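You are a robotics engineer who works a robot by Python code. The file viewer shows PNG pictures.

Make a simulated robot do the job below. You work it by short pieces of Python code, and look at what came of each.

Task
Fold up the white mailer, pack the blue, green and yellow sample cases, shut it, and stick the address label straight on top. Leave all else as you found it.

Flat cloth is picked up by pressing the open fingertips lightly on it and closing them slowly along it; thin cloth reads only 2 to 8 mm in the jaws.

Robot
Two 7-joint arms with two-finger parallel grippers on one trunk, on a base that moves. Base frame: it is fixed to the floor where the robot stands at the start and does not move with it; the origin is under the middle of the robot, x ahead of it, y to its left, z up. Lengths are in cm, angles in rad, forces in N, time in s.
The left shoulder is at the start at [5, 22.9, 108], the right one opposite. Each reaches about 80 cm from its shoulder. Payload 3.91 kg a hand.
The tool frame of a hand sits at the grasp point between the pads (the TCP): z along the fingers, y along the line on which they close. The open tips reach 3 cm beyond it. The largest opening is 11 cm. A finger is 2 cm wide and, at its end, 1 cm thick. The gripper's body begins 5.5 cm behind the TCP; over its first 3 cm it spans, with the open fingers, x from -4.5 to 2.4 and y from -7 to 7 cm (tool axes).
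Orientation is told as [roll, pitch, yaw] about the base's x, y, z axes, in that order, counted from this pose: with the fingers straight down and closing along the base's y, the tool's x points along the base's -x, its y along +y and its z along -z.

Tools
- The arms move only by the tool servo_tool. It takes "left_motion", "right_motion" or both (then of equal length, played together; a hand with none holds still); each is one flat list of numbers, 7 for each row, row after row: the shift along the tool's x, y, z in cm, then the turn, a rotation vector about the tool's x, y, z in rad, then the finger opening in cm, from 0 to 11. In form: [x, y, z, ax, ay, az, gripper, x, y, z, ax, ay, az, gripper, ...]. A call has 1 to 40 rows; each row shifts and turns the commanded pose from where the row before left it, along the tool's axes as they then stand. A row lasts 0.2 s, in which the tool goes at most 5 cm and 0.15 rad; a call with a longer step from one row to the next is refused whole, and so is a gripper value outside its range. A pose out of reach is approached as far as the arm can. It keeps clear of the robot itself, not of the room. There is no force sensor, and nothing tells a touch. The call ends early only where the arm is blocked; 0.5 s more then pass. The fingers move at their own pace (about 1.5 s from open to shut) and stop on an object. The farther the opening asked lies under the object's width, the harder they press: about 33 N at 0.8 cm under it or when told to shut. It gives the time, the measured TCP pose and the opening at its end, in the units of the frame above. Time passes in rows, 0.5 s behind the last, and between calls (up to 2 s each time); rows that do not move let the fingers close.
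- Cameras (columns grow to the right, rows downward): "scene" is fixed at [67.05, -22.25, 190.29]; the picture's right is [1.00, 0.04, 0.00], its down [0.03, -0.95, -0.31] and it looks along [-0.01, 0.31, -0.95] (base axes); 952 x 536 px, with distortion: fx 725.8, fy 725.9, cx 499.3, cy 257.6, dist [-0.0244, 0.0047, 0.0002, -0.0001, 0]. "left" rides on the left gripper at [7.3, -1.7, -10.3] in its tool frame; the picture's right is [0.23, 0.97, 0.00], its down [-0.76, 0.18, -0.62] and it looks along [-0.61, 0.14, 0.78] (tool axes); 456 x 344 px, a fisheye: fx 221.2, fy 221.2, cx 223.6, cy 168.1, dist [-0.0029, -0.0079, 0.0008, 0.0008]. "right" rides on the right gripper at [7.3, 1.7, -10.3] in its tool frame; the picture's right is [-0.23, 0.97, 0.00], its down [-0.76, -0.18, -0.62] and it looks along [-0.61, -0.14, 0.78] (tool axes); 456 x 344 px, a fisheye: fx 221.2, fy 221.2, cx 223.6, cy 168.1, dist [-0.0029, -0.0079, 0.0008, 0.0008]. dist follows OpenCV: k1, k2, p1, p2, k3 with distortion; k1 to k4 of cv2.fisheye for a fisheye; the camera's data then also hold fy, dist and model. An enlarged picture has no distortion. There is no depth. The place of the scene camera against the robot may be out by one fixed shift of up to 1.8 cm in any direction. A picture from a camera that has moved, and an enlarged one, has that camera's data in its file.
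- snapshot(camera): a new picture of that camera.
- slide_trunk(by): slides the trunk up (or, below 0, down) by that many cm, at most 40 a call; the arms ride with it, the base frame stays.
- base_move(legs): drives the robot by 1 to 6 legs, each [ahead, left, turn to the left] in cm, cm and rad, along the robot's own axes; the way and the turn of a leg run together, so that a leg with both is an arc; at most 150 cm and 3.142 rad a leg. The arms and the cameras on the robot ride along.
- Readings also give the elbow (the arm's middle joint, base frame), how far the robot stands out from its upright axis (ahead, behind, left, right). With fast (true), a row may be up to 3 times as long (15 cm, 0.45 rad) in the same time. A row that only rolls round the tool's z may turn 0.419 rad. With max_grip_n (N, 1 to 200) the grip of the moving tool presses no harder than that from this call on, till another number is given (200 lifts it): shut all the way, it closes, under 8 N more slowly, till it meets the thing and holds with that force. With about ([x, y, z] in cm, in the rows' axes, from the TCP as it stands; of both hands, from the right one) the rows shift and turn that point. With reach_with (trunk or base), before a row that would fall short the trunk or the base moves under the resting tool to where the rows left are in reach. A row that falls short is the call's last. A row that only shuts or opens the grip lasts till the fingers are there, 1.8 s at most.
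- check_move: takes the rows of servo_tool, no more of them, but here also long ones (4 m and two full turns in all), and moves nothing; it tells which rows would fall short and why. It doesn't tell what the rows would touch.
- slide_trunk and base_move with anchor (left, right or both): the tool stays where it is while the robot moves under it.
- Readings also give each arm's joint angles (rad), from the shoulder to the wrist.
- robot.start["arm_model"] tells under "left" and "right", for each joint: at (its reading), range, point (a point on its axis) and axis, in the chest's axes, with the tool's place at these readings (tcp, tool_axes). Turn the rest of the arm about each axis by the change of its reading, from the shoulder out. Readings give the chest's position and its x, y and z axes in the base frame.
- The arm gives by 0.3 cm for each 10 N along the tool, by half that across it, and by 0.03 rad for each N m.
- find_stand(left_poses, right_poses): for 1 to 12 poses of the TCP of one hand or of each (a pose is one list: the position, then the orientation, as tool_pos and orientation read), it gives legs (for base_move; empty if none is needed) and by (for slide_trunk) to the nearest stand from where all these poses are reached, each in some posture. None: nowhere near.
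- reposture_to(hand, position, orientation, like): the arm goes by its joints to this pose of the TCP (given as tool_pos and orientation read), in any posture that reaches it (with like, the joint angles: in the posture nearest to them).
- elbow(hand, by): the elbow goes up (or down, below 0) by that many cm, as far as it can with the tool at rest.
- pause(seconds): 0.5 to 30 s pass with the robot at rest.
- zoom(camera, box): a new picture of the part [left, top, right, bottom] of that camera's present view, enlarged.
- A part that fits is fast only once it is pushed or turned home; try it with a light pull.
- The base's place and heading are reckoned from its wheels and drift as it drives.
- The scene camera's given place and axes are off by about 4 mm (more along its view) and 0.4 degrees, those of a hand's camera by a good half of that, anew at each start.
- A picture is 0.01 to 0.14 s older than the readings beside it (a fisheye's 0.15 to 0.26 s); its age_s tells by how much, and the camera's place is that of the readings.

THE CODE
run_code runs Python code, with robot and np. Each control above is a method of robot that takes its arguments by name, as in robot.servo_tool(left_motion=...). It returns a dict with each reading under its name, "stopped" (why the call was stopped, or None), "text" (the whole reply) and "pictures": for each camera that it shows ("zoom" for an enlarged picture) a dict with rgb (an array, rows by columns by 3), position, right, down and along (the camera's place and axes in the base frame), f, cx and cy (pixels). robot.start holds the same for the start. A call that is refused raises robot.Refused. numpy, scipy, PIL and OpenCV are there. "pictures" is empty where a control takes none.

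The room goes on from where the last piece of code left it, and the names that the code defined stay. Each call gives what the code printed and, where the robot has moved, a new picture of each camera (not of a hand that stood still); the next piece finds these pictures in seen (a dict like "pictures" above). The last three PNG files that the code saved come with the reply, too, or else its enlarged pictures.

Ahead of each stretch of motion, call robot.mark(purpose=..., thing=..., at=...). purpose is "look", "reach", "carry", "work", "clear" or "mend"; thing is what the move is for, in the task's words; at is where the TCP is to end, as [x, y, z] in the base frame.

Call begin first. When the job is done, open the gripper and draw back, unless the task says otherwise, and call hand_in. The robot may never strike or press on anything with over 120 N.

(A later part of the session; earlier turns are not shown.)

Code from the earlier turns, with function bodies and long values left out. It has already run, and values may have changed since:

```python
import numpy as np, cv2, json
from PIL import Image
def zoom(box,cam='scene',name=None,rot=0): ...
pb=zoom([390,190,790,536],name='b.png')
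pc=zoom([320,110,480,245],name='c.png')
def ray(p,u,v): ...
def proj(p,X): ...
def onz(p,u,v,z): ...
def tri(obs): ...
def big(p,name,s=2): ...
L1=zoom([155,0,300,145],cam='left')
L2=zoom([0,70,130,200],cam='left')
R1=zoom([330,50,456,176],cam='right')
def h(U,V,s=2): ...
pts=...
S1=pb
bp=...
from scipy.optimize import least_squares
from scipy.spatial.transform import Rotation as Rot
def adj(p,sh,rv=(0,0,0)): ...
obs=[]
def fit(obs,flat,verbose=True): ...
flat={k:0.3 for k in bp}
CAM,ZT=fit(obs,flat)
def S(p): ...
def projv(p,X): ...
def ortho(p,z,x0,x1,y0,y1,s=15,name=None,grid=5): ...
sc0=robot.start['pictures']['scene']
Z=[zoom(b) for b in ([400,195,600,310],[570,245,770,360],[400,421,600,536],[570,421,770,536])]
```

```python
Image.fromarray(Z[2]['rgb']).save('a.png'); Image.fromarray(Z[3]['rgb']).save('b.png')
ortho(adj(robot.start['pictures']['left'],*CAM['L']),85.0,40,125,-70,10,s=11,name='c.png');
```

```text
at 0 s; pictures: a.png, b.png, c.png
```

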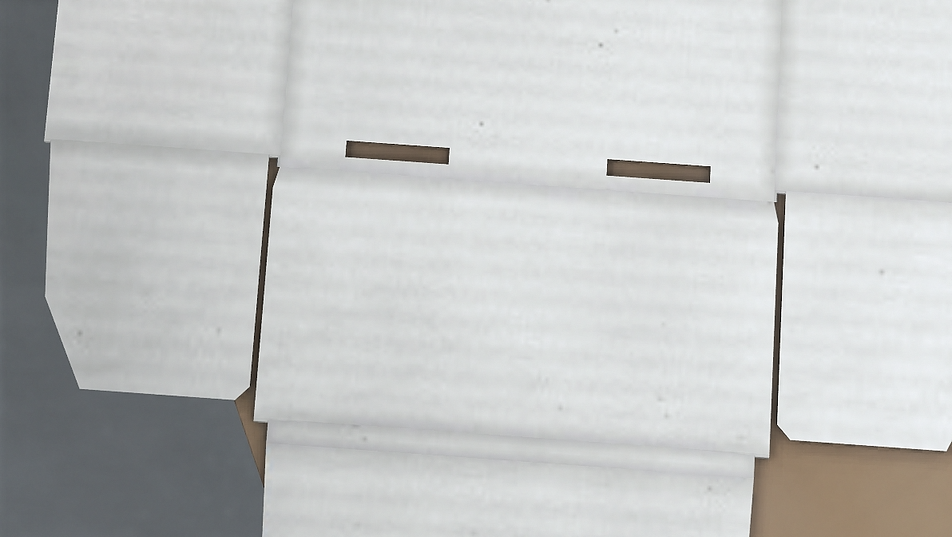

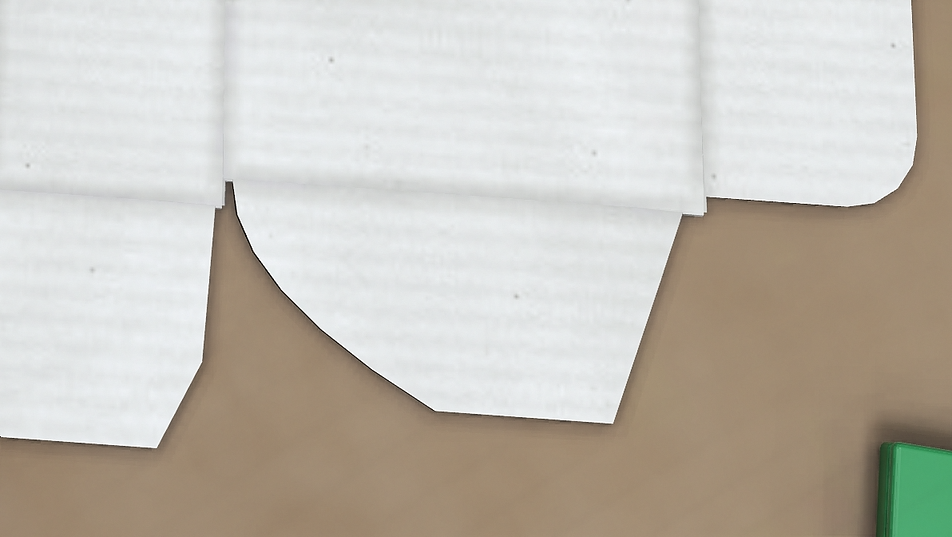

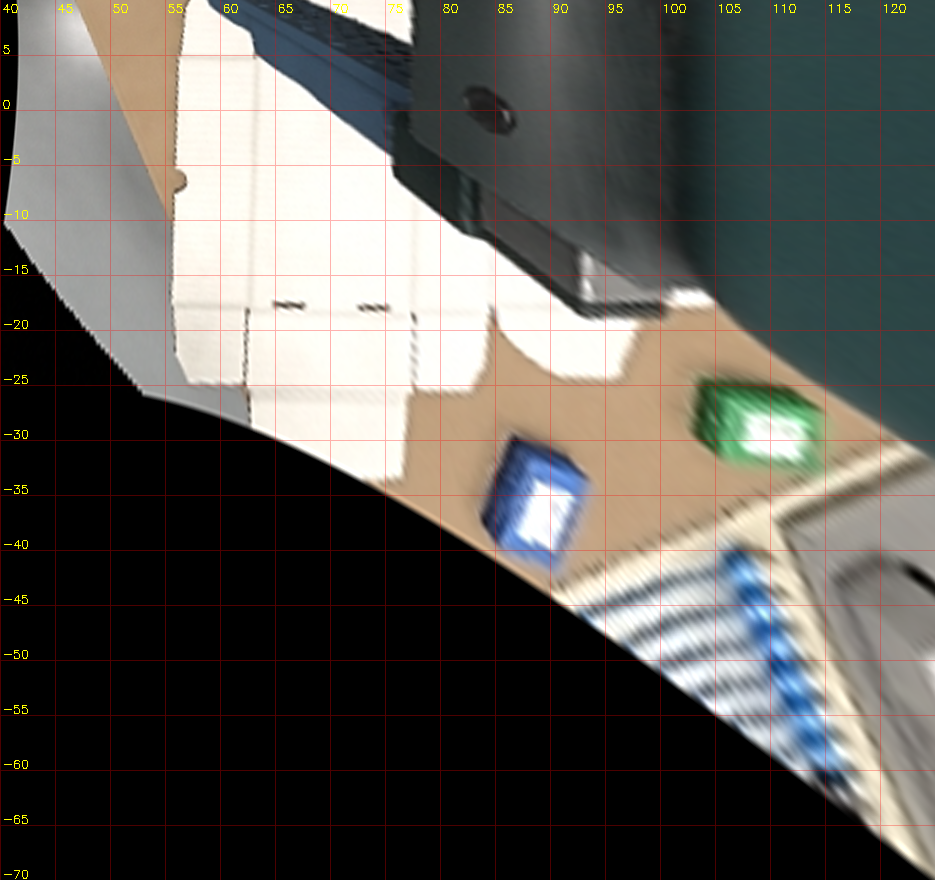

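```python
F={0:{'innerTipF':(393,42),'innerTipB':(805,69),'innerRootF':(367,256),'outerTopF':(354,256),'outerTopB':(818,287),'outerHingeF':(340,470),'outerHingeB':(807,502),
'slot1o':(400,486),'slot1o2':(497,493),'slot1i':(400,500),'slot2o':(647,503),'slot2o2':(744,510),'slot2i2':(744,524),'earF1':(193,261),'earF2':(335,270),'earF3':(147,330),'earF4':(124,463),'frontTopL':(117,463),'earHinge':(337,478),'tab1':(443,37),'tab2':(519,43),'tabb1':(438,45),'tabb2':(524,51),'crease2':(600,256),'crease1':(600,272)},
1:{'earB1':(43,69),'earB2':(184,79),'earB3':(222,155),'earB4':(229,290),'backTop':(237,292),'lidc':(237,315),'flap0':(245,315),'flap1':(436,143),'flap2':(599,154),'flap3':(670,344),'lidF':(694,346),'tuck0':(694,362),'tuck1':(828,371),'tuck2':(902,445)},
2:{'frontTopR':(45,141),'hingeRF':(278,167),'hingeRB':(775,202),'earRhinge':(269,157),'earRBhinge':(785,193),'slotR1':(346,141),'slotR1b':(346,156),'slotR2':(710,166),'slotR2b':(710,182),'outerTopRF':(254,420),'outerTopRB':(769,458),'earRF1':(80,388)},
3:{'backTopR':(223,208),'lidcR':(226,181),'flapR1':(435,411),'flapR2':(613,424),'flapR3':(682,213),'lidFR':(705,215),'tuckR0':(707,197),'tuckR2':(917,135)}}
W={}
for i in F:
    for k,(u,v) in F[i].items(): W[k]=onz(S(Z[i]),u,v,85.0)
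c=(W['outerHingeF']+W['outerHingeB']+W['hingeRF']+W['hingeRB'])/4
ey=(W['outerHingeF']+W['outerHingeB']-W['hingeRF']-W['hingeRB']); ey/=np.linalg.norm(ey); ex=np.array([ey[1],-ey[0],0])
print('centre',c,'yaw',np.arctan2(ex[1],ex[0]))
for k in W: print(k, np.array([(W[k]-c)@ex,(W[k]-c)@ey]))
```

```text
centre [70.44 -6.73 85.  ] yaw -0.03043408968424982
innerTipF [-6.88 26.39]
innerTipB [ 6.81 26.39]
innerRootF [-7.16 18.85]
outerTopF [-7.58 18.82]
outerTopB [ 7.53 18.82]
outerHingeF [-7.45 11.62]
outerHingeB [ 7.45 11.61]
slot1o [-5.5  11.23]
slot1o2 [-2.41 11.21]
slot1i [-5.47 10.77]
slot2o [ 2.37 11.22]
slot2o2 [ 5.46 11.21]
slot2i2 [ 5.48 10.75]
earF1 [-12.79  18.28]
earF2 [-8.16 18.3 ]
earF3 [-14.05  15.84]
earF4 [-14.34  11.37]
frontTopL [-14.56  11.35]
earHinge [-7.52 11.35]
tab1 [-5.24 26.68]
tab2 [-2.7  26.65]
tabb1 [-5.38 26.39]
tabb2 [-2.52 26.37]
crease2 [ 0.41 19.38]
crease1 [ 0.44 18.84]
earB1 [ 8.16 18.34]
earB2 [12.75 18.32]
earB3 [14.03 15.83]
earB4 [14.34 11.37]
backTop [14.59 11.32]
lidc [14.61 10.57]
flap0 [14.86 10.59]
flap1 [20.92 16.72]
flap2 [26.17 16.72]
flap3 [28.33 10.58]
lidF [29.09 10.57]
tuck0 [29.07 10.05]
tuck1 [33.3  10.05]
tuck2 [35.54  7.83]
frontTopR [-14.51 -11.36]
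hingeRF [ -7.46 -11.62]
hingeRB [  7.46 -11.6 ]
earRhinge [ -7.76 -11.35]
earRBhinge [  7.75 -11.32]
slotR1 [ -5.49 -10.73]
slotR1b [ -5.45 -11.17]
slotR2 [  5.47 -10.7 ]
slotR2b [  5.49 -11.16]
outerTopRF [ -7.54 -18.81]
outerTopRB [  7.58 -18.82]
earRF1 [-12.73 -18.28]
backTopR [ 14.58 -11.33]
lidcR [ 14.65 -10.54]
flapR1 [ 20.95 -16.67]
flapR2 [ 26.2  -16.67]
flapR3 [ 28.37 -10.52]
lidFR [ 29.06 -10.53]
tuckR0 [ 29.13 -10.  ]
tuckR2 [35.53 -7.75]
at 0 s; pictures: none, as the robot has not moved
```

```python
g1=zoom([240,0,440,180],name='a.png')
g2=zoom([90,290,310,500],name='b.png')
g3=zoom([90,0,370,230],cam='right'); big(g3,'c.png')
```

```text
at 0 s; pictures: a.png, b.png, c.png
```

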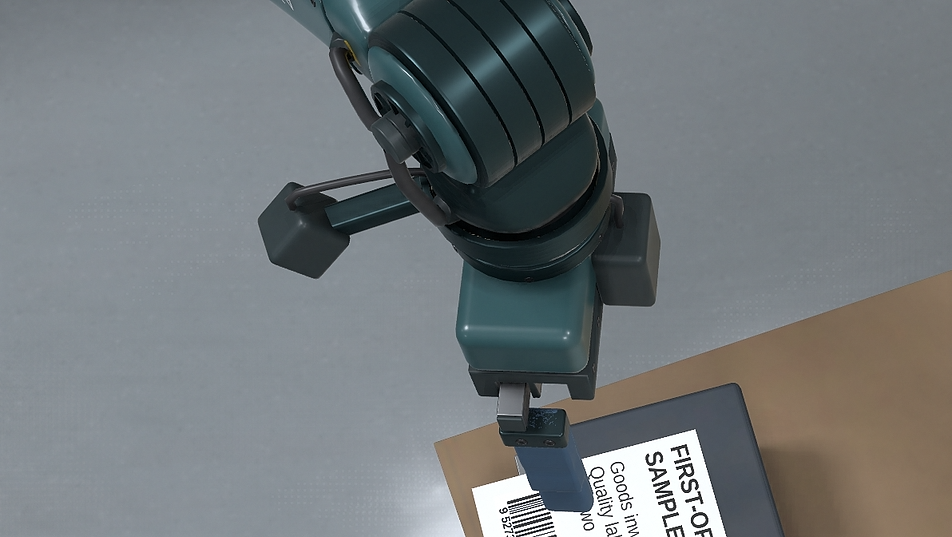

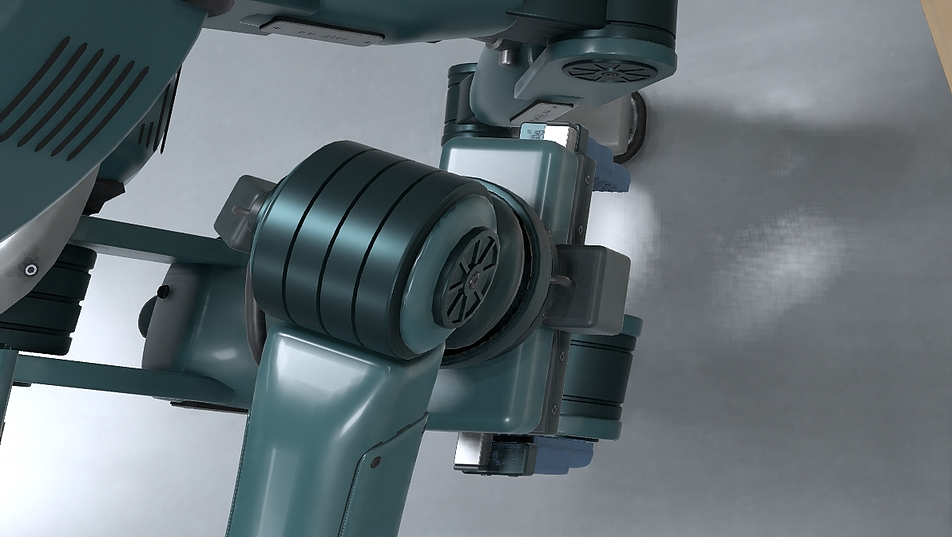

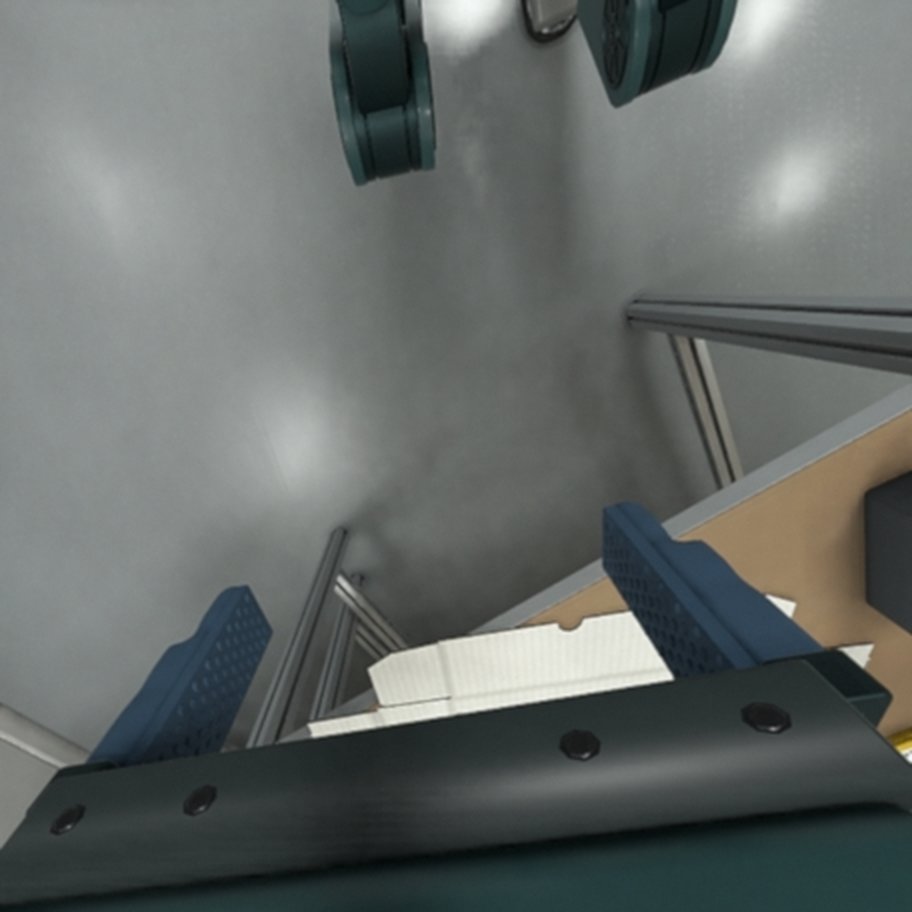

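```python
f1=zoom([280,125,370,215],cam='left'); big(f1,'a.png')
f2=zoom([75,95,165,185],cam='left'); big(f2,'b.png')
f3=zoom([140,80,260,215],cam='right'); big(f3,'c.png')
```

```text
at 0 s; pictures: a.png, b.png, c.png
```

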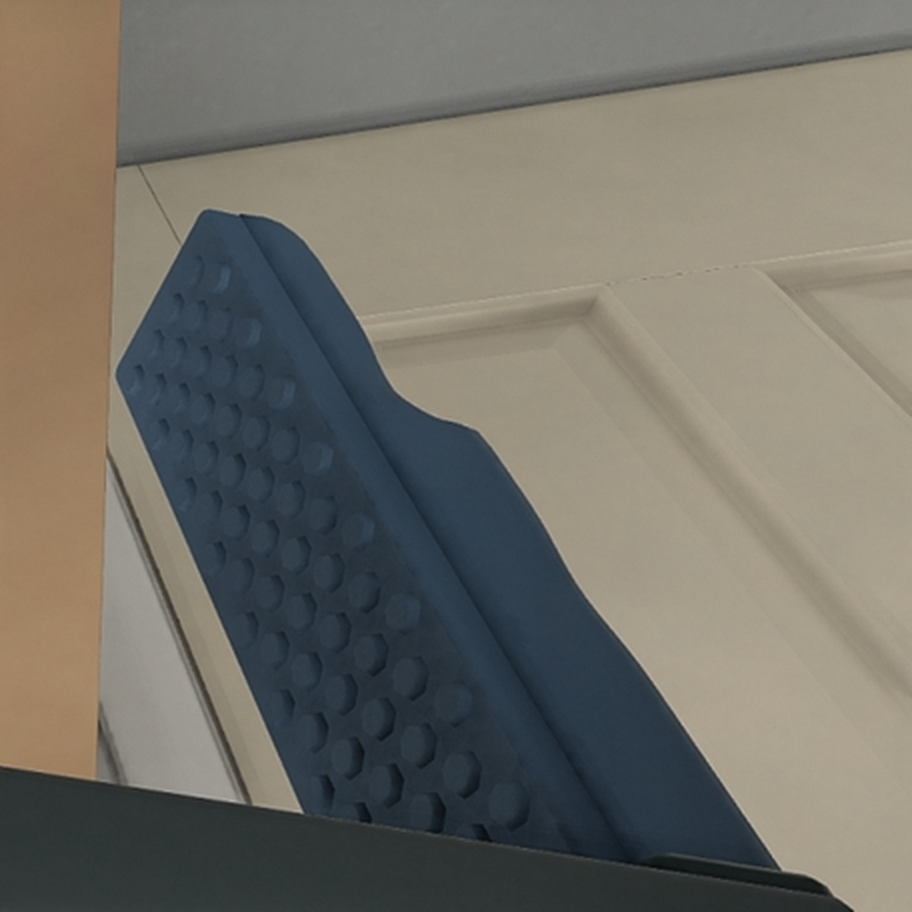

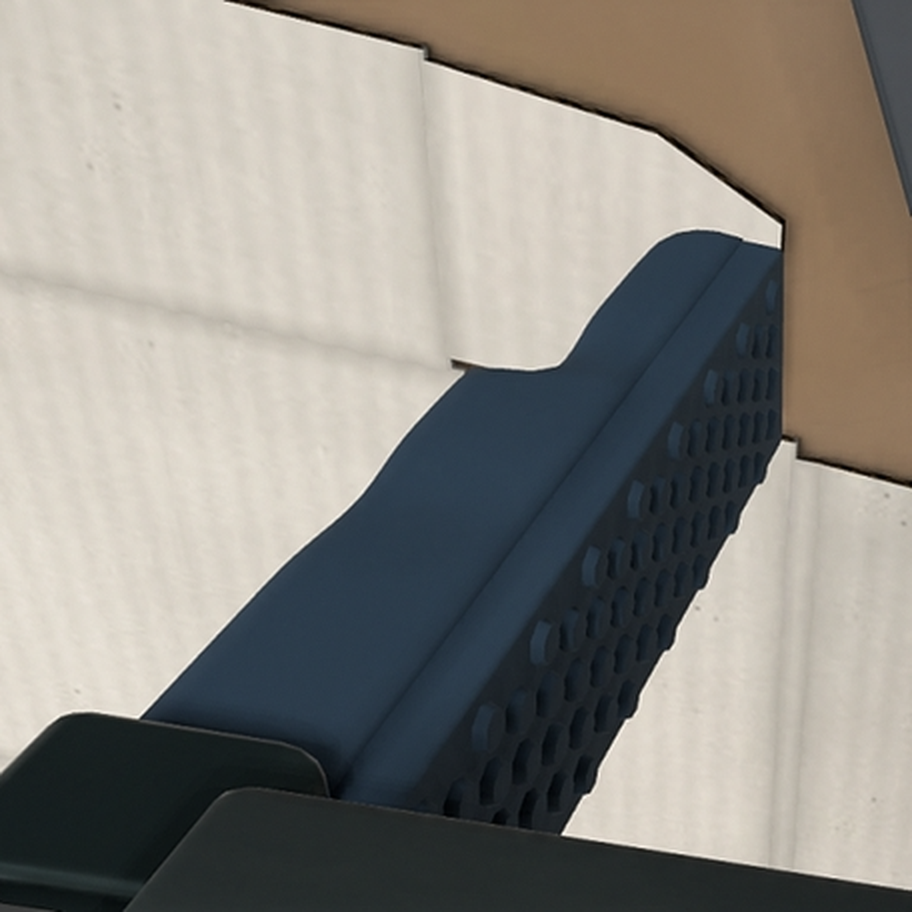

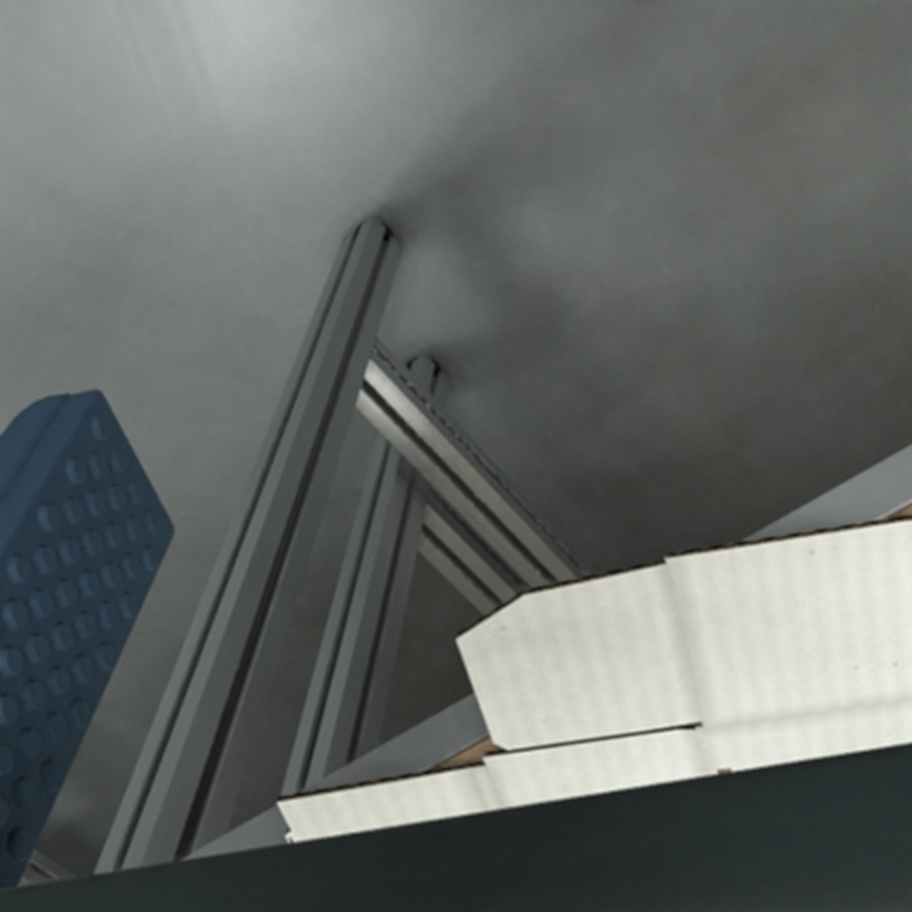

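```python
R0=np.array([[-1,0,0],[0,1,0],[0,0,-1.]])
def ori2R(o): return Rot.from_euler('xyz',o).as_matrix()@R0
def R2ori(R): return Rot.from_matrix(R@R0.T).as_euler('xyz')
st=robot.start
pl=np.array(st['left_tool_pos']);Rl=ori2R(st['left_orientation'])
def intool(p,u,v,P,R,xplane):
    o,d=ray(p,u,v); o=R.T@(o-P); d=R.T@d
    return o+d*(xplane-o[0])/d[0]
for U,V in [(205,210),(243,214),(275,220),(303,240),(395,392),(440,420),(478,432),(580,590),(780,866),(560,845),(625,865)]:
    print('f1',intool(f1,*h(U,V),pl,Rl,1.0))
print('far corner',intool(f1,*h(116,375),pl,Rl,-1.0))
for U,V in [(783,250),(742,238),(700,230),(665,242),(565,365),(520,372),(465,372),(350,505),(143,718),(385,800),(330,790)]:
    print('f2',intool(f2,*h(U,V),pl,Rl,1.0))
print('far corner',intool(f2,*h(780,440),pl,Rl,-1.0))
print('legs',onz(g3,*h(630,312),0),onz(g3,*h(340,530),0),onz(g3,*h(357,576),0))
print('table edge pts', onz(S(sc0),326,149,84.7),onz(S(sc0),411,395,84.7),onz(S(sc0),740,13,84.7), onz(S(Z[2]),235,400,84.7), onz(S(Z[2]),264,485,84.7))
# knees
print('left knee',tri([(g3,*h(625,103)),(S(sc0),277,310)]))
print('left foot tip',onz(g3,*h(550,42),0),onz(S(sc0),267,340,0))
```

```text
f1 [1.   5.83 2.84]
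f1 [1.   6.23 2.92]
f1 [1.   6.55 2.94]
f1 [1.   6.73 2.66]
f1 [1.   6.66 0.37]
f1 [1.   6.93 0.09]
f1 [1.   7.23 0.03]
f1 [ 1.    7.17 -1.77]
f1 [ 1.    7.26 -4.1 ]
f1 [ 1.    5.74 -4.22]
f1 [ 1.    6.12 -4.29]
far corner [-1.    5.94  3.02]
f2 [ 1.   -5.09  2.74]
f2 [ 1.   -5.44  2.79]
f2 [ 1.   -5.78  2.78]
f2 [ 1.   -5.95  2.42]
f2 [ 1.   -5.92  0.19]
f2 [ 1.   -6.15 -0.02]
f2 [ 1.   -6.46 -0.17]
f2 [ 1.   -6.41 -1.92]
f2 [ 1.   -6.44 -4.01]
f2 [ 1.   -5.15 -4.3 ]
f2 [ 1.   -5.41 -4.29]
far corner [-1.   -5.15  2.96]
legs [44.08 26.97  0.  ] [ 75.01 -46.82   0.  ] [ 89.25 -46.73  -0.  ]
table edge pts [39.   28.43 84.7 ] [55.51 -9.81 84.7 ] [106.9   57.03  84.7 ] [ 61.72 -24.78  84.7 ] [ 62.71 -27.09  84.7 ]
left knee (array([20.4 , 12.1 , 39.71]), [0.2248747646666724, 0.22487476466668083])
left foot tip [ 5.71 13.01  0.  ] [ 5.97 13.3   0.  ]
at 0 s; pictures: none, as the robot has not moved
```

```python
f4=zoom([285,85,345,145],cam='right'); big(f4,'a.png')
f5=zoom([105,120,165,180],cam='right'); big(f5,'b.png')
bl=zoom([0,160,70,245],cam='left'); big(bl,'c.png')
```

```text
at 0 s; pictures: a.png, b.png, c.png
```

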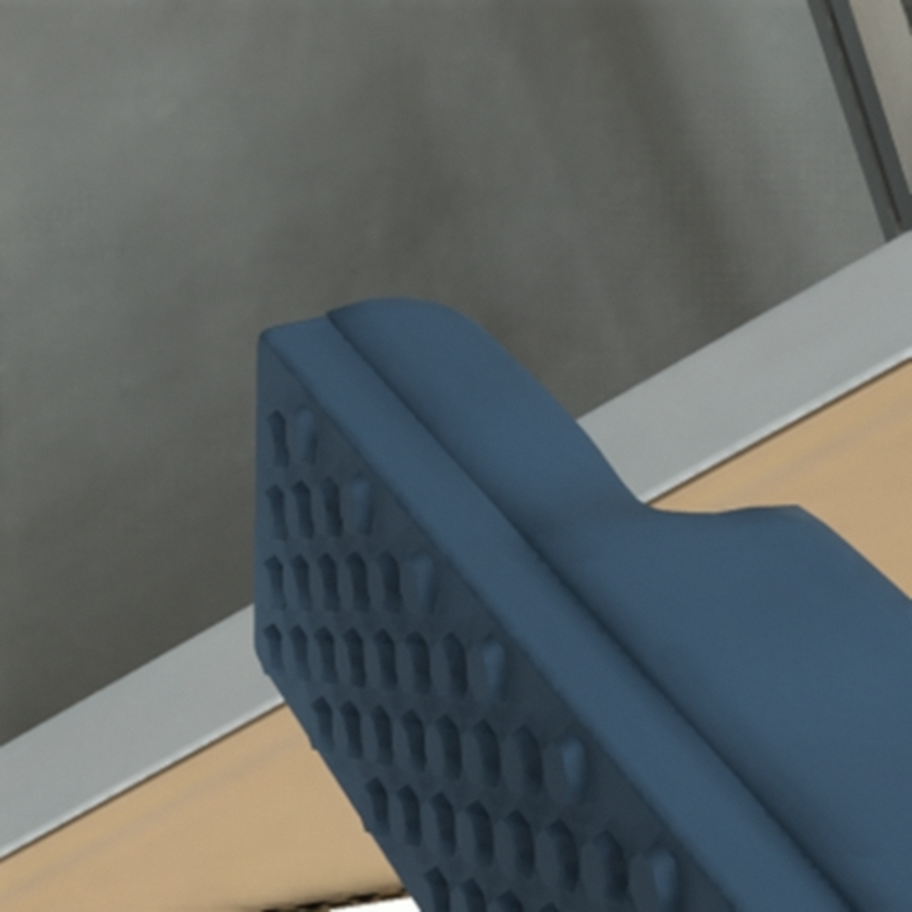

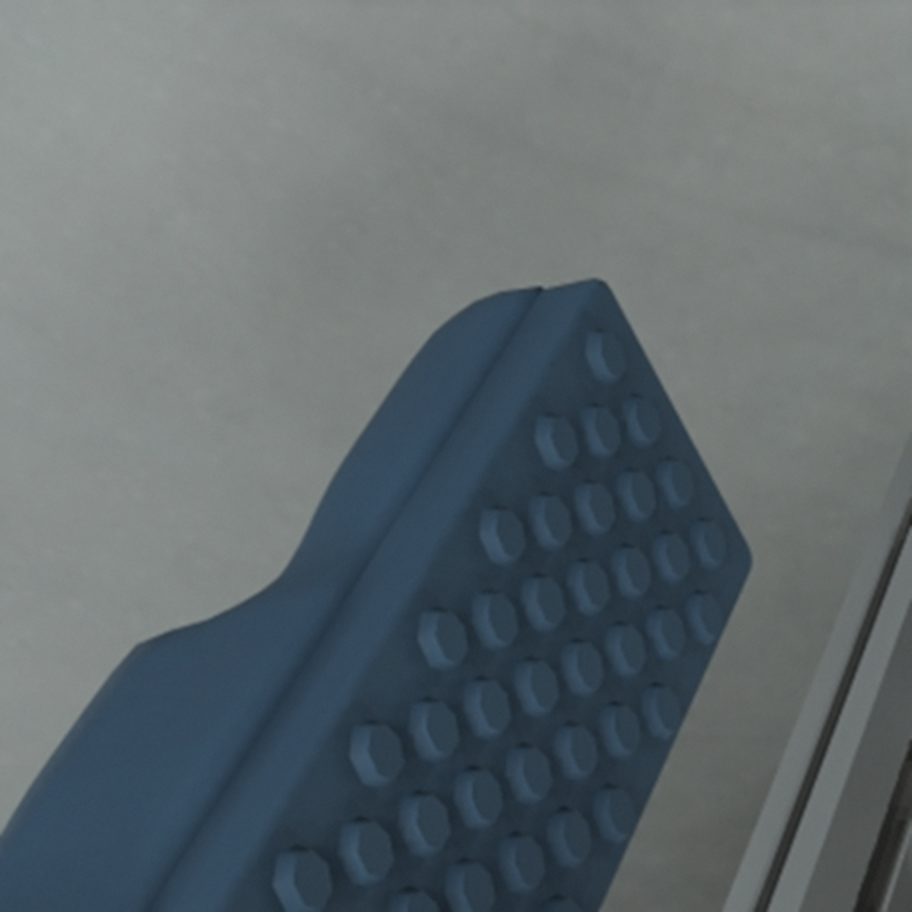

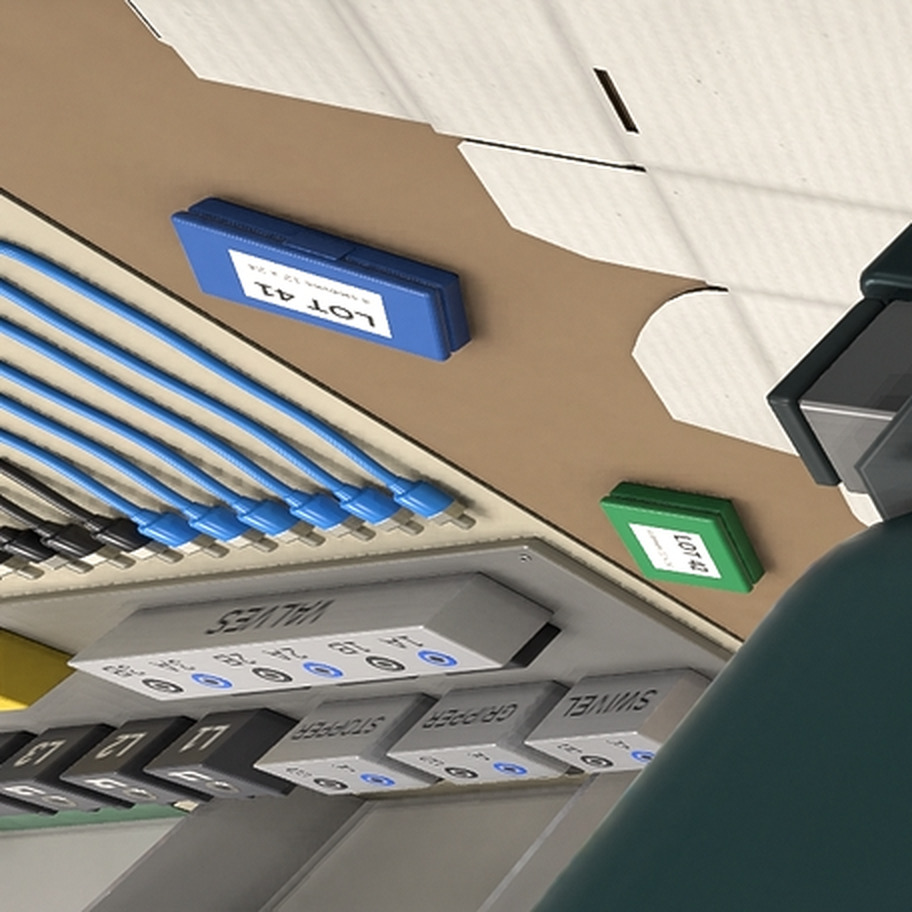

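```python
pr=np.array(st['right_tool_pos']);Rr=ori2R(st['right_orientation'])
fing=[('L',f1,(205,208),(1,1)),('L',f1,(114,375),(-1,1)),('L',f2,(785,249),(1,-1)),('L',f2,(781,441),(-1,-1)),
      ('R',f4,(259,331),(1,1)),('R',f4,(254,655),(-1,1)),('R',f5,(602,277),(1,-1)),('R',f5,(754,562),(-1,-1))]
# extra shared points on the blank
obs2=list(obs)
obs2.append(('earRF_r',[('R',f3,*h(456,638)),('L',L2,*h(113,240)),('S',Z[2],80,388)]))
obs2.append(('frontTopR',[('R',f3,*h(666,558)),('L',L2,*h(283,241)),('S',Z[2],45,141)]))
obs2.append(('earF1',[('L',f2,*h(783,222)),('S',Z[0],193,261)]))
obs2.append(('earF3',[('L',f2,*h(657,134)),('S',Z[0],147,330)]))
obs2.append(('flapR1',[('L',bl,*h(632,353)),('S',Z[3],435,411)]))
obs2.append(('flapR2',[('L',bl,*h(672,417)),('S',Z[3],613,424)]))
flat2=dict(flat); flat2.update({k:0.2 for k in list(bp)+['earRF_r','frontTopR','earF1','earF3','flapR1','flapR2']})
def fit2():
    def cams(x): return {'S':(x[0:3],x[3:6]),'L':(x[6:9],x[9:12]),'R':(x[12:15],x[15:18])}
    def res(x):
        C=cams(x); r=[]
        for k,o in obs2:
            oo=[(adj(p,*C[c]),u,v) for c,p,u,v in o]
            X,_=tri(oo)
            for p,u,v in oo:
                o_,d=ray(p,u,v); e=(X-o_)-d*((X-o_)@d); r+=list(e/0.04)
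            if k in flat2: r.append((X[2]-x[18]-flat2[k])/0.1)
        for c,p,uv,(sx,sy) in fing:
            P,R=(pl,Rl) if c=='L' else (pr,Rr)
            X=P+R@np.array([sx*x[19],sy*x[20],x[21]])
            o_,d=ray(adj(p,*C[c]),*h(*uv)); e=(X-o_)-d*((X-o_)@d); r+=list(e/0.05)
        r+=list(x[0:3]/1.1)+list(x[3:6]/0.005)+list(x[6:9]/0.22)+list(x[9:12]/0.004)+list(x[12:15]/0.22)+list(x[15:18]/0.004)
        r+=[(x[19]-0.97)/0.05,(x[20]-5.53)/0.06,(x[21]-2.96)/0.06]
        return np.array(r)
    x0=np.zeros(22); x0[18]=85; x0[19:]=[1,5.5,3]
    s=least_squares(res,x0); C=cams(s.x)
    print('cost',s.cost,'table',s.x[18],s.x[19:])
    for c in C: print(c,C[c][0],C[c][1]*1000)
    for k,o in obs2: print(k,*[np.array(t) for t in tri([(adj(p,*C[c]),u,v) for c,p,u,v in o])])
    print('sd',np.sqrt(np.diag(np.linalg.inv(s.jac.T@s.jac)))[[0,1,2,18]])
    return C,s.x[18]
CAM,ZT=fit2()
W={}
for i in F:
    for k,(u,v) in F[i].items(): W[k]=onz(S(Z[i]),u,v,ZT+0.2)
c=(W['outerHingeF']+W['outerHingeB']+W['hingeRF']+W['hingeRB'])/4
ey=(W['outerHingeF']+W['outerHingeB']-W['hingeRF']-W['hingeRB']); ey/=np.linalg.norm(ey); ex=np.array([ey[1],-ey[0],0])
print('centre',c,'yaw',np.arctan2(ex[1],ex[0]))
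for k in ['outerHingeF','hingeRB','innerTipF','tuck2','earRF1']: print(k, np.array([(W[k]-c)@ex,(W[k]-c)@ey]))
blc=adj(bl,*CAM['L'])
for H in (2.0,2.4):
  print('blue top',[onz(blc,*h(*q),ZT+H) for q in [(172,216),(432,292),(447,359),(203,291)]])
print('blue bottom',[onz(blc,*h(*q),ZT) for q in [(212,198),(458,275),(470,342)]])
print('green top',[onz(blc,*h(*q),ZT+2.2) for q in [(601,500),(715,516),(750,591),(648,578)]])
print('green bottom',[onz(blc,*h(*q),ZT) for q in [(622,482),(730,498),(765,573)]])
```

```text
cost 18.103030351588043 table 85.01852041388518 [0.97 5.57 2.95]
S [ 0.98 -0.59 -1.06] [-0.79 -4.63  1.36]
L [-0.09 -0.38  0.1 ] [ 1.57  0.34 -3.91]
R [ 0.39 -0.22 -0.15] [ 1.26 -0.01  0.3 ]
corner [39.04 28.04 84.99] [0.01 0.03 0.02]
A [43.25 21.97 92.58] [0.   0.02 0.02]
B [45.67 14.79 92.45] [0.01 0.01 0.01]
C [56.46 18.39 92.58] [0.02 0.02 0.01]
D [54.01 25.6  92.66] [0.01 0.05 0.06]
notchR [55.81 -7.61 85.29] [0. 0.]
notchL [55.99 -5.54 85.11] [0.03 0.03]
slitRF [ 62.42 -18.2   85.2 ] [0. 0.]
slitRB [ 77.55 -18.65  85.17] [0.05 0.05]
slot1a [ 64.57 -17.85  85.19] [0.02 0.02]
slot1b [ 67.6  -17.85  85.27] [0.02 0.02]
earRF [ 57.08 -24.85  85.27] [0.02 0.02]
earRF2 [ 55.9  -22.38  85.19] [0. 0.]
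slitLF [63.15  4.53 85.21] [0.05 0.05]
earRF_r [ 57.08 -24.86  85.24] [0.03 0.03 0.01]
frontTopR [ 55.54 -17.89  85.16] [0.02 0.02 0.02]
earF1 [58.2  11.55 85.2 ] [0.01 0.01]
earF3 [56.87  9.11 85.32] [0. 0.]
flapR1 [ 90.64 -24.32  85.23] [0. 0.]
flapR2 [ 95.83 -24.52  85.24] [0.04 0.04]
sd [0.35 0.31 0.22 0.18]
centre [70.33 -7.07 85.22] yaw -0.03220463211862744
outerHingeF [-7.42 11.57]
hingeRB [  7.43 -11.55]
innerTipF [-6.85 26.27]
tuck2 [35.39  7.81]
earRF1 [-12.67 -18.2 ]
blue top [array([ 82.82, -36.55,  87.02]), array([ 85.5 , -28.66,  87.02]), array([ 90.45, -30.53,  87.02]), array([ 87.7 , -38.44,  87.02])]
blue top [array([ 82.3 , -35.81,  87.42]), array([ 84.95, -28.02,  87.42]), array([ 89.84, -29.87,  87.42]), array([ 87.12, -37.68,  87.42])]
blue bottom [array([ 83.79, -37.79,  85.02]), array([ 86.72, -30.02,  85.02]), array([ 91.84, -32.01,  85.02])]
green top [array([101.39, -28.6 ,  87.22]), array([101.7 , -23.23,  87.22]), array([110.05, -24.38,  87.22]), array([109.76, -29.67,  87.22])]
green bottom [array([103.33, -30.11,  85.02]), array([103.7 , -24.77,  85.02]), array([112.25, -25.83,  85.02])]
at 0 s; pictures: none, as the robot has not moved
```

```python
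from scipy.spatial.transform import Slerp
ZT=85.0
AM=robot.start['arm_model']
def rv(v): return Rot.from_rotvec(np.array(v,float)).as_matrix()
def unit(v): v=np.array(v,float); return v/np.linalg.norm(v)
def fk(hand,q,full=False):
    m=AM[hand]; R=np.eye(3); t=np.zeros(3); axs=[];pts_=[]
    for i in range(7):
        a=unit(m['axis'][i]); p=np.array(m['point'][i])
        axs.append(R@a); pts_.append(R@p+t)
        Ri=rv(a*(q[i]-m['at'][i])); t=R@(p-Ri@p)+t; R=R@Ri
    P=R@np.array(m['tcp'])+t; Rt=R@np.array(m['tool_axes']).T
    return (P,Rt,np.array(axs),np.array(pts_)) if full else (P,Rt)
def ik(hand,P,R,q0,chest,it=60,margin=0.03):
    cp,ch=chest; Rc=rv([0,0,ch]); P=Rc.T@(P-cp); R=Rc.T@R
    lo,hi=np.array(AM[hand]['range']).T; q=np.array(q0,float); mid=(lo+hi)/2; half=(hi-lo)/2
    for k in range(it):
        p,r,ax,pt=fk(hand,q,True)
        e=np.r_[(P-p)/20,Rot.from_matrix(R@r.T).as_rotvec()]
        J=np.vstack([np.cross(ax,p-pt).T/20,ax.T])
        Ji=J.T@np.linalg.inv(J@J.T+1e-3*np.eye(6))
        s=(q-mid)/half; g=-0.15*np.sign(s)*np.abs(s)**7
        dq=Ji@e+((np.eye(7)-Ji@J)@g if k<8 else 0)
        n=np.abs(dq).max(); dq*=min(1,0.3/max(n,1e-9))
        q=np.clip(q+dq,lo+margin,hi-margin)
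        if k>=8 and np.linalg.norm(e)<1e-3: break
    return q,np.linalg.norm(e),pt
BOX={'c':np.array([70.33,-7.07,ZT]),'yaw':-0.0322}
def Bm(): return rv([0,0,BOX['yaw']])
def b2w(p): return BOX['c']+Bm()@np.array(p,float)
def w2b(p): return Bm().T@(np.array(p,float)-BOX['c'])
def frame(z,y=None,x=None):
    z=unit(z)
    if y is not None:
        y=np.array(y,float); y=unit(y-z*(y@z)); x=np.cross(y,z)
    else:
        x=np.array(x,float); x=unit(x-z*(x@z)); y=np.cross(z,x)
    return np.stack([x,y,z],1)
def PB(pt,Rb,g,off=(0,0,3)):
    """pose (box frame) with tool point 'off' at pt -> world TCP pose"""
    return (b2w(np.array(pt,float)-Rb@np.array(off,float)),Bm()@Rb,g)
D=np.deg2rad
# panels in the box frame
def panels(a):
    g=lambda k: D(a.get(k,0)); out={}; U,V,Wz=np.eye(3); w0=0.1
    out['base']=np.array([[-7.43,-11.56,w0],[7.43,-11.56,w0],[7.43,11.56,w0],[-7.43,11.56,w0]])
    for nm,su in (('F',-1),('B',1)):
        th=g(nm); hh=su*U*np.cos(th)+Wz*np.sin(th); n=-su*U*np.sin(th)+Wz*np.cos(th); o=su*7.43*U+w0*Wz
        out[nm]=np.array([o-11.3*V,o+11.3*V,o+11.3*V+7.08*hh,o-11.3*V+7.08*hh])
        for sd,sv in (('R',-1),('L',1)):
            ph=g('e'+nm+sd); e2=sv*V*np.cos(ph)+n*np.sin(ph); r=o+sv*11.3*V
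            out['e'+nm+sd]=np.array([r+hh*a_+e2*b_ for a_,b_ in [(0.28,0),(0.28,6.55),(0.68,6.93),(5.27,6.93),(6.55,4.45),(6.85,0)]])
        if nm=='B':
            o2=o+7.08*hh; t2=th+g('lid'); h2=U*np.cos(t2)+Wz*np.sin(t2); n2=-U*np.sin(t2)+Wz*np.cos(t2)
            out['lid']=np.array([o2-10.52*V,o2+10.52*V,o2+10.52*V+14.43*h2,o2-10.52*V+14.43*h2])
            for sd,sv in (('R',-1),('L',1)):
                ph=g('f'+sd); e2=sv*V*np.cos(ph)+n2*np.sin(ph); r=o2+sv*10.52*V
                out['f'+sd]=np.array([r+h2*a_+e2*b_ for a_,b_ in [(0.25,0),(0.4,1.0),(0.95,2.1),(1.85,3.15),(3.1,4.2),(4.6,5.2),(6.3,6.12),(11.53,6.12),(13.68,0)]])
            o3=o2+14.43*h2; t3=t2+g('tuck'); h3=U*np.cos(t3)+Wz*np.sin(t3)
            out['tuck']=np.array([o3+V*b_+h3*a_ for a_,b_ in [(0,-10),(4.2,-10),(5.8,-9.35),(6.43,-7.8),(6.43,7.8),(5.8,9.35),(4.2,10),(0,10)]])
    for sd,sv in (('R',-1),('L',1)):
        o=sv*11.56*V+w0*Wz; t=g('o'+sd); d=lambda t: sv*V*np.cos(t)+Wz*np.sin(t)
        o1=o+7.18*d(t); out['o'+sd]=np.array([o-7.52*U,o+7.52*U,o1+7.52*U,o1-7.52*U])
        t1=t+g('i'+sd)/2; o2=o1+0.56*d(t1); t2=t+g('i'+sd); o3=o2+6.97*d(t2)
        out['s'+sd]=np.array([o1-7.13*U,o1+7.13*U,o2+7.13*U,o2-7.13*U])
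        out['i'+sd]=np.array([o2-7.13*U,o2+7.13*U,o3+6.83*U,o3-6.83*U])
    return out
def gboxes(hand,g):
    sy=-1 if hand=='left' else 1; b={}
    for s,nm in ((1,'+'),(-1,'-')):
        ys=lambda t: sorted([s*g/2,s*(g/2+t)])
        b['tip'+nm]=([-1,1],ys(0.95),[0.2,3]); b['root'+nm]=([-1,1],ys(1.45),[-4.2,0.2]); b['hold'+nm]=([-1.3,1.3],ys(1.55),[-5.5,-4.2])
    b['body']=([-2.5,2.5],[-6.5,6.5],[-10.5,-5.5]); b['rear']=([-4.7,-2.4],[-1.8,1.8],[-11.5,-7.3])
    b['wrist']=([-3.8,3.8],[-3.8,3.8],[-23,-10.5]); b['cam']=([6.2,10],[sy*1.9-1.8,sy*1.9+1.8],[-13.3,-9.5]); b['brk']=([3.5,7],[sy*1.3-1,sy*1.3+1],[-15,-11.5])
    return {k:np.array(v,float) for k,v in b.items()}
def sample_poly(P,step=0.5):
    c=P.mean(0); out=[]
    for i in range(len(P)):
        a,b=P[i],P[(i+1)%len(P)]; n=max(2,int(np.linalg.norm(b-a)/step)+1); e=a+(b-a)*np.linspace(0,1,n)[:,None]
        m=max(2,int(np.linalg.norm(e-c,axis=1).max()/step)+1)
        out.append((c+(e[None]-c)*np.linspace(0,1,m)[:,None,None]).reshape(-1,3))
    return np.vstack(out)
def sdbox(X,b):
    c=b.mean(1); hf=(b[:,1]-b[:,0])/2; q=np.abs(X-c)-hf
    return np.linalg.norm(np.maximum(q,0),axis=1)+np.minimum(q.max(1),0)
def boxpts(b,step=1.0):
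    ax=[np.linspace(l,h_,max(2,int((h_-l)/step)+2)) for l,h_ in b]
    return np.stack(np.meshgrid(*ax),-1).reshape(-1,3)
def clash(hand,pose,ang,thr=0.6,other=None,skip=()):
    P,R,g=pose; out=[]; gb=gboxes(hand,g)
    for k,poly in panels(ang).items():
        if k in skip: continue
        X=((sample_poly(poly)@Bm().T+BOX['c'])-P)@R
        for n,b in gb.items():
            d=sdbox(X,b).min()-0.1
            if d<thr: out.append((n,k,round(d,2)))
    for n,b in gb.items():
        X=boxpts(b,3)@R.T+P; ontab=((X[:,0]-39.04)*0.92+(X[:,1]-28.04)*0.393)>-0.3
        if ontab.any():
            d=X[ontab,2].min()-ZT
            if d<thr: out.append((n,'table',round(d,2)))
    if other is not None:
        oh='left' if hand=='right' else 'right'; P2,R2,g2_=other
        for n2,b2 in gboxes(oh,g2_).items():
            X=((boxpts(b2)@R2.T+P2)-P)@R
            for n,b in gb.items():
                d=sdbox(X,b).min()
                if d<2.0: out.append((n,oh+':'+n2,round(d,2)))
    return [(a,b,float(c)) for a,b,c in out]
def earpose(nm,sd,th,ph,ga,g,hh_=3.4,b_=2.2):
    U,V,Wz=np.eye(3); su=1 if nm=='B' else -1; sv=-1 if sd=='R' else 1; th,ph,ga=D(th),D(ph),D(ga)
    hh=su*U*np.cos(th)+Wz*np.sin(th); n=-su*U*np.sin(th)+Wz*np.cos(th); r=su*7.43*U+0.1*Wz+sv*11.3*V
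    e2=sv*V*np.cos(ph)+n*np.sin(ph)
    Rb=frame(-(np.cos(ga)*e2+np.sin(ga)*hh),x=hh*np.cos(ga)-e2*np.sin(ga))
    return PB(r+hh*hh_+e2*b_,Rb,g)
for th,ph,ga in [(0,88,0),(0,60,0),(20,55,8),(45,40,20),(70,20,28),(90,3,32),(120,0,32),(90,45,40),(90,100,50)]:
    p=earpose('B','R',th,ph,ga,0.5)
    print(th,ph,ga,p[0],R2ori(p[1]),[c for c in clash('right',p,{'B':th,'eBR':ph}) if c[1]!='eBR'])
```

```text
0 88 0 [ 80.78 -18.89  90.3 ] [-0.03  0.    3.11] []
0 60 0 [ 80.71 -21.31  89.6 ] [-0.52  0.    3.11] []
20 55 8 [ 79.43 -21.64  90.39] [-0.59  0.23 -3.09] []
45 40 20 [ 78.12 -22.47  90.51] [-0.68  0.53 -2.86] []
70 20 28 [ 77.33 -23.16  90.19] [-0.53  0.89 -2.4 ] []
90 3 32 [ 76.99 -23.33  90.09] [ 0.    1.01 -1.66] []
120 0 32 [ 74.75 -23.26  89.42] [ 0.83  0.82 -0.93] []
90 45 40 [ 74.11 -21.68  90.43] [ 0.    0.87 -2.39] []
90 100 50 [ 73.35 -17.76  90.8 ] [0.   0.7  2.93] []
at 0 s; pictures: none, as the robot has not moved
```

```python
def interp(a,b,n):
    sl=Slerp([0,1],Rot.from_matrix([a[1],b[1]])); 
    return [(a[0]+(b[0]-a[0])*t,sl(t).as_matrix(),a[2]+(b[2]-a[2])*t) for t in np.linspace(0,1,n+1)[1:]]
def dense(keys,dp=4.0,dr=0.14):
    out=[]
    for a,b in zip(keys[:-1],keys[1:]):
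        n=max(1,int(np.ceil(max(np.linalg.norm(b[0]-a[0])/dp,Rot.from_matrix(a[1].T@b[1]).magnitude()/dr))))
        out+=interp(a,b,n)
    return out
def follow(hand,poses,q0,chest,show=None):
    q=np.array(q0); worst=0; qs=[]
    for i,p in enumerate(poses):
        q,e,pt=ik(hand,p[0],p[1],q,chest); worst=max(worst,e); qs.append(np.r_[q,e])
    return np.array(qs)
def tilt(fwd=0,left=0,yaw=0):
    """box-frame tool axes: hand leans toward the robot by fwd, to the left by left (deg)"""
    z=unit([np.tan(D(fwd)),-np.tan(D(left)),-1]); ax=np.cross([0,0,-1],z); n=np.linalg.norm(ax)
    Rt=rv(ax/n*np.arcsin(n)) if n>1e-9 else np.eye(3)
    return Rt@rv([0,0,D(yaw)])@R0
for bx,by,tz in [(26,-9,108),(26,-9,116),(29,-9,112),(29,-9,120)]:
    chest=(np.array([bx,by,tz]),0.0); d=np.array([bx-0.12,by,tz-107.9])
    s0=(pr+d,Rr,11)
    keys=[s0,PB((0,-18,12),tilt(0,0,-90),8),PB((10.5,-14,0),tilt(0,0,-180),8)]+[earpose('B','R',*a,0.5) for a in [(0,60,0),(20,55,8),(45,40,20),(70,20,28),(90,3,32),(120,0,32),(90,3,32),(90,45,40),(90,100,50)]]
    qs=follow('right',dense(keys),st['right_joint angles'],chest)
    print(bx,by,tz,'R worst',qs[:,7].max().round(3)); print(qs[:,:7].min(0),qs[:,:7].max(0))
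    keys=[(pl+d,Rl,11),PB((0,4,0),tilt(40,15),0),PB((0,5,0),tilt(0,30),0),PB((0,22,0),tilt(0,0),8)]
    qs=follow('left',dense(keys),st['left_joint angles'],chest)
    print('   L worst',qs[:,7].max().round(3)); print(qs[:,:7].min(0),qs[:,:7].max(0))
print(np.array(AM['right']['range']).T)
```

```text
26 -9 108 R worst 0.0
[ 0.91  0.43 -1.86  1.33 -2.47  0.66 -1.77] [ 2.15  1.04 -1.05  2.2  -1.01  1.85  1.76]
   L worst 0.0
[ 1.48  0.65 -1.83  1.61 -2.47  0.99 -2.26] [ 1.95  0.92 -1.58  2.28 -1.34  1.68 -1.34]
26 -9 116 R worst 0.0
[ 0.7   0.41 -1.85  1.28 -2.74  0.55 -1.77] [ 2.06  0.99 -0.98  2.13 -1.06  1.84  1.74]
   L worst 0.0
[ 1.33  0.64 -1.87  1.59 -2.73  0.87 -2.28] [ 1.95  0.9  -1.62  2.19 -1.33  1.7  -1.32]
29 -9 112 R worst 0.0
[ 0.78  0.49 -1.85  1.48 -2.65  0.59 -1.76] [ 2.11  1.09 -1.05  2.28 -1.03  1.84  1.83]
   L worst 0.0
[ 1.41  0.64 -1.88  1.61 -2.65  0.94 -2.26] [ 1.95  0.98 -1.62  2.33 -1.33  1.69 -1.25]
29 -9 120 R worst 0.057
[ 0.5   0.46 -1.84  1.4  -2.83  0.48 -1.76] [ 2.03  1.01 -0.96  2.16 -1.08  1.84  1.88]
   L worst 0.066
[ 1.3   0.58 -2.04  1.59 -2.83  0.78 -2.28] [ 1.95  0.93 -1.62  2.23 -1.33  1.7  -1.14]
[[-1.15 -0.4  -2.57  0.03 -2.86 -2.01 -3.  ]
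 [ 2.97  2.57  2.57  2.51  2.86  2.01  3.  ]]
at 0 s; pictures: none, as the robot has not moved
```

```python
robot.mark(purpose='reach',thing='white mailer',at=[65.4,-24.6,107.4])
r=robot.base_move(legs=[[26.6,-9.2,0]])
print(r['text'])
```

```text
time: 2.2
left_tool_pos: [77.09, 12.87, 107.33]
left_orientation: [-0.002, 0.0, -0.006]
left_width: 11.0
left_joint angles: [1.934, 0.677, -1.543, 1.41, -1.325, 1.864, -2.367]
left_elbow: [55.53, 31.77, 117.08]
right_tool_pos: [65.13, -24.52, 107.42]
right_orientation: [-0.001, 0.0, -0.005]
right_width: 11.03
right_joint angles: [1.744, 0.674, -1.162, 1.881, -1.258, 2.011, -1.834]
right_elbow: [55.8, -50.11, 113.39]
trunk travel left (down, up): [-30.0, 20.3]
robot x, y, heading: [26.34, -8.77, -0.005]
stands out: [55.4, 29.5, 47.1, 47.6]
chest position: [26.53, -9.02, 108.12]
chest axes: [[1.0, -0.0056, -0.0002], [0.0056, 1.0, 0.0001], [0.0002, -0.0001, 1.0]]
at 2 s; pictures: scene, right, left
```

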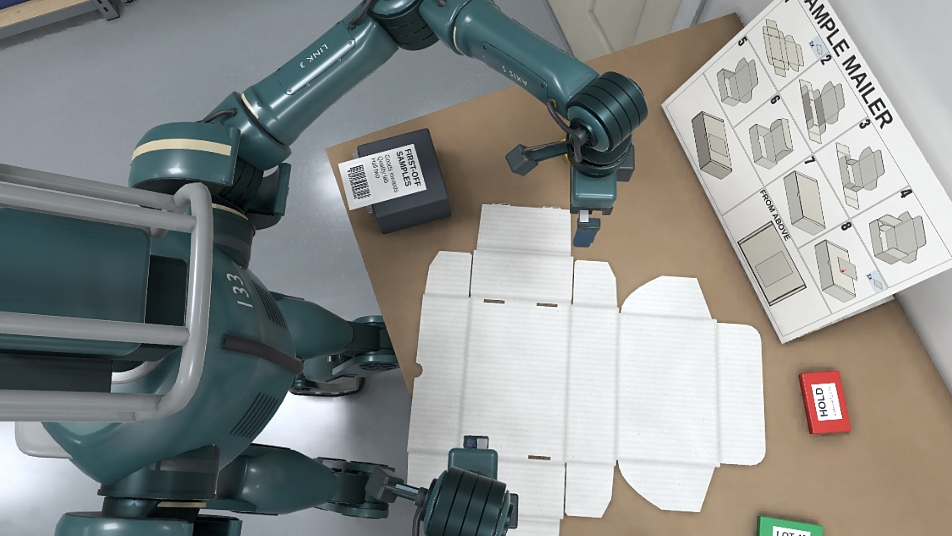

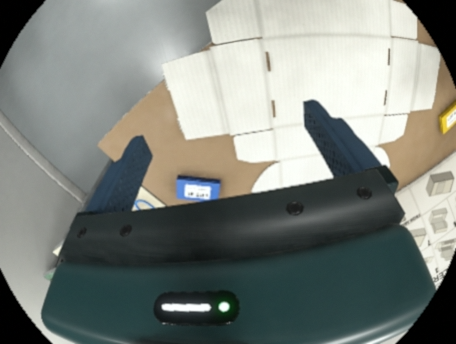

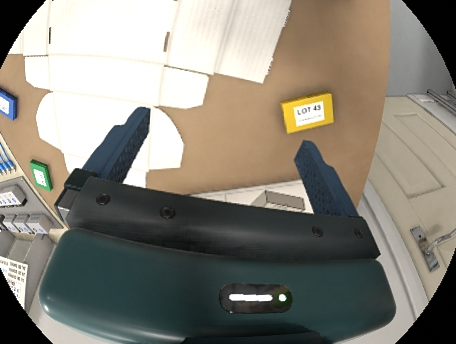

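```python
def camR(p): return np.stack([p['right'],p['down'],p['along']],1)
HC={}
for c,nm in (('L','left'),('R','right')):
    Rc=camR(robot.start['pictures'][nm]); HC[nm]=(Rc.T@CAM[c][0],Rc.T@CAM[c][1])
def H(p,nm):
    Rc=camR(p); return adj(p,Rc@HC[nm][0],Rc@HC[nm][1])
zr1=zoom([155,5,300,170],cam='right'); big(zr1,'a.png')
zr2=zoom([330,5,445,150],cam='right'); big(zr2,'b.png')
zl1=zoom([130,0,340,140],cam='left'); big(zl1,'c.png')
```

```text
at 2 s; pictures: a.png, b.png, c.png
```

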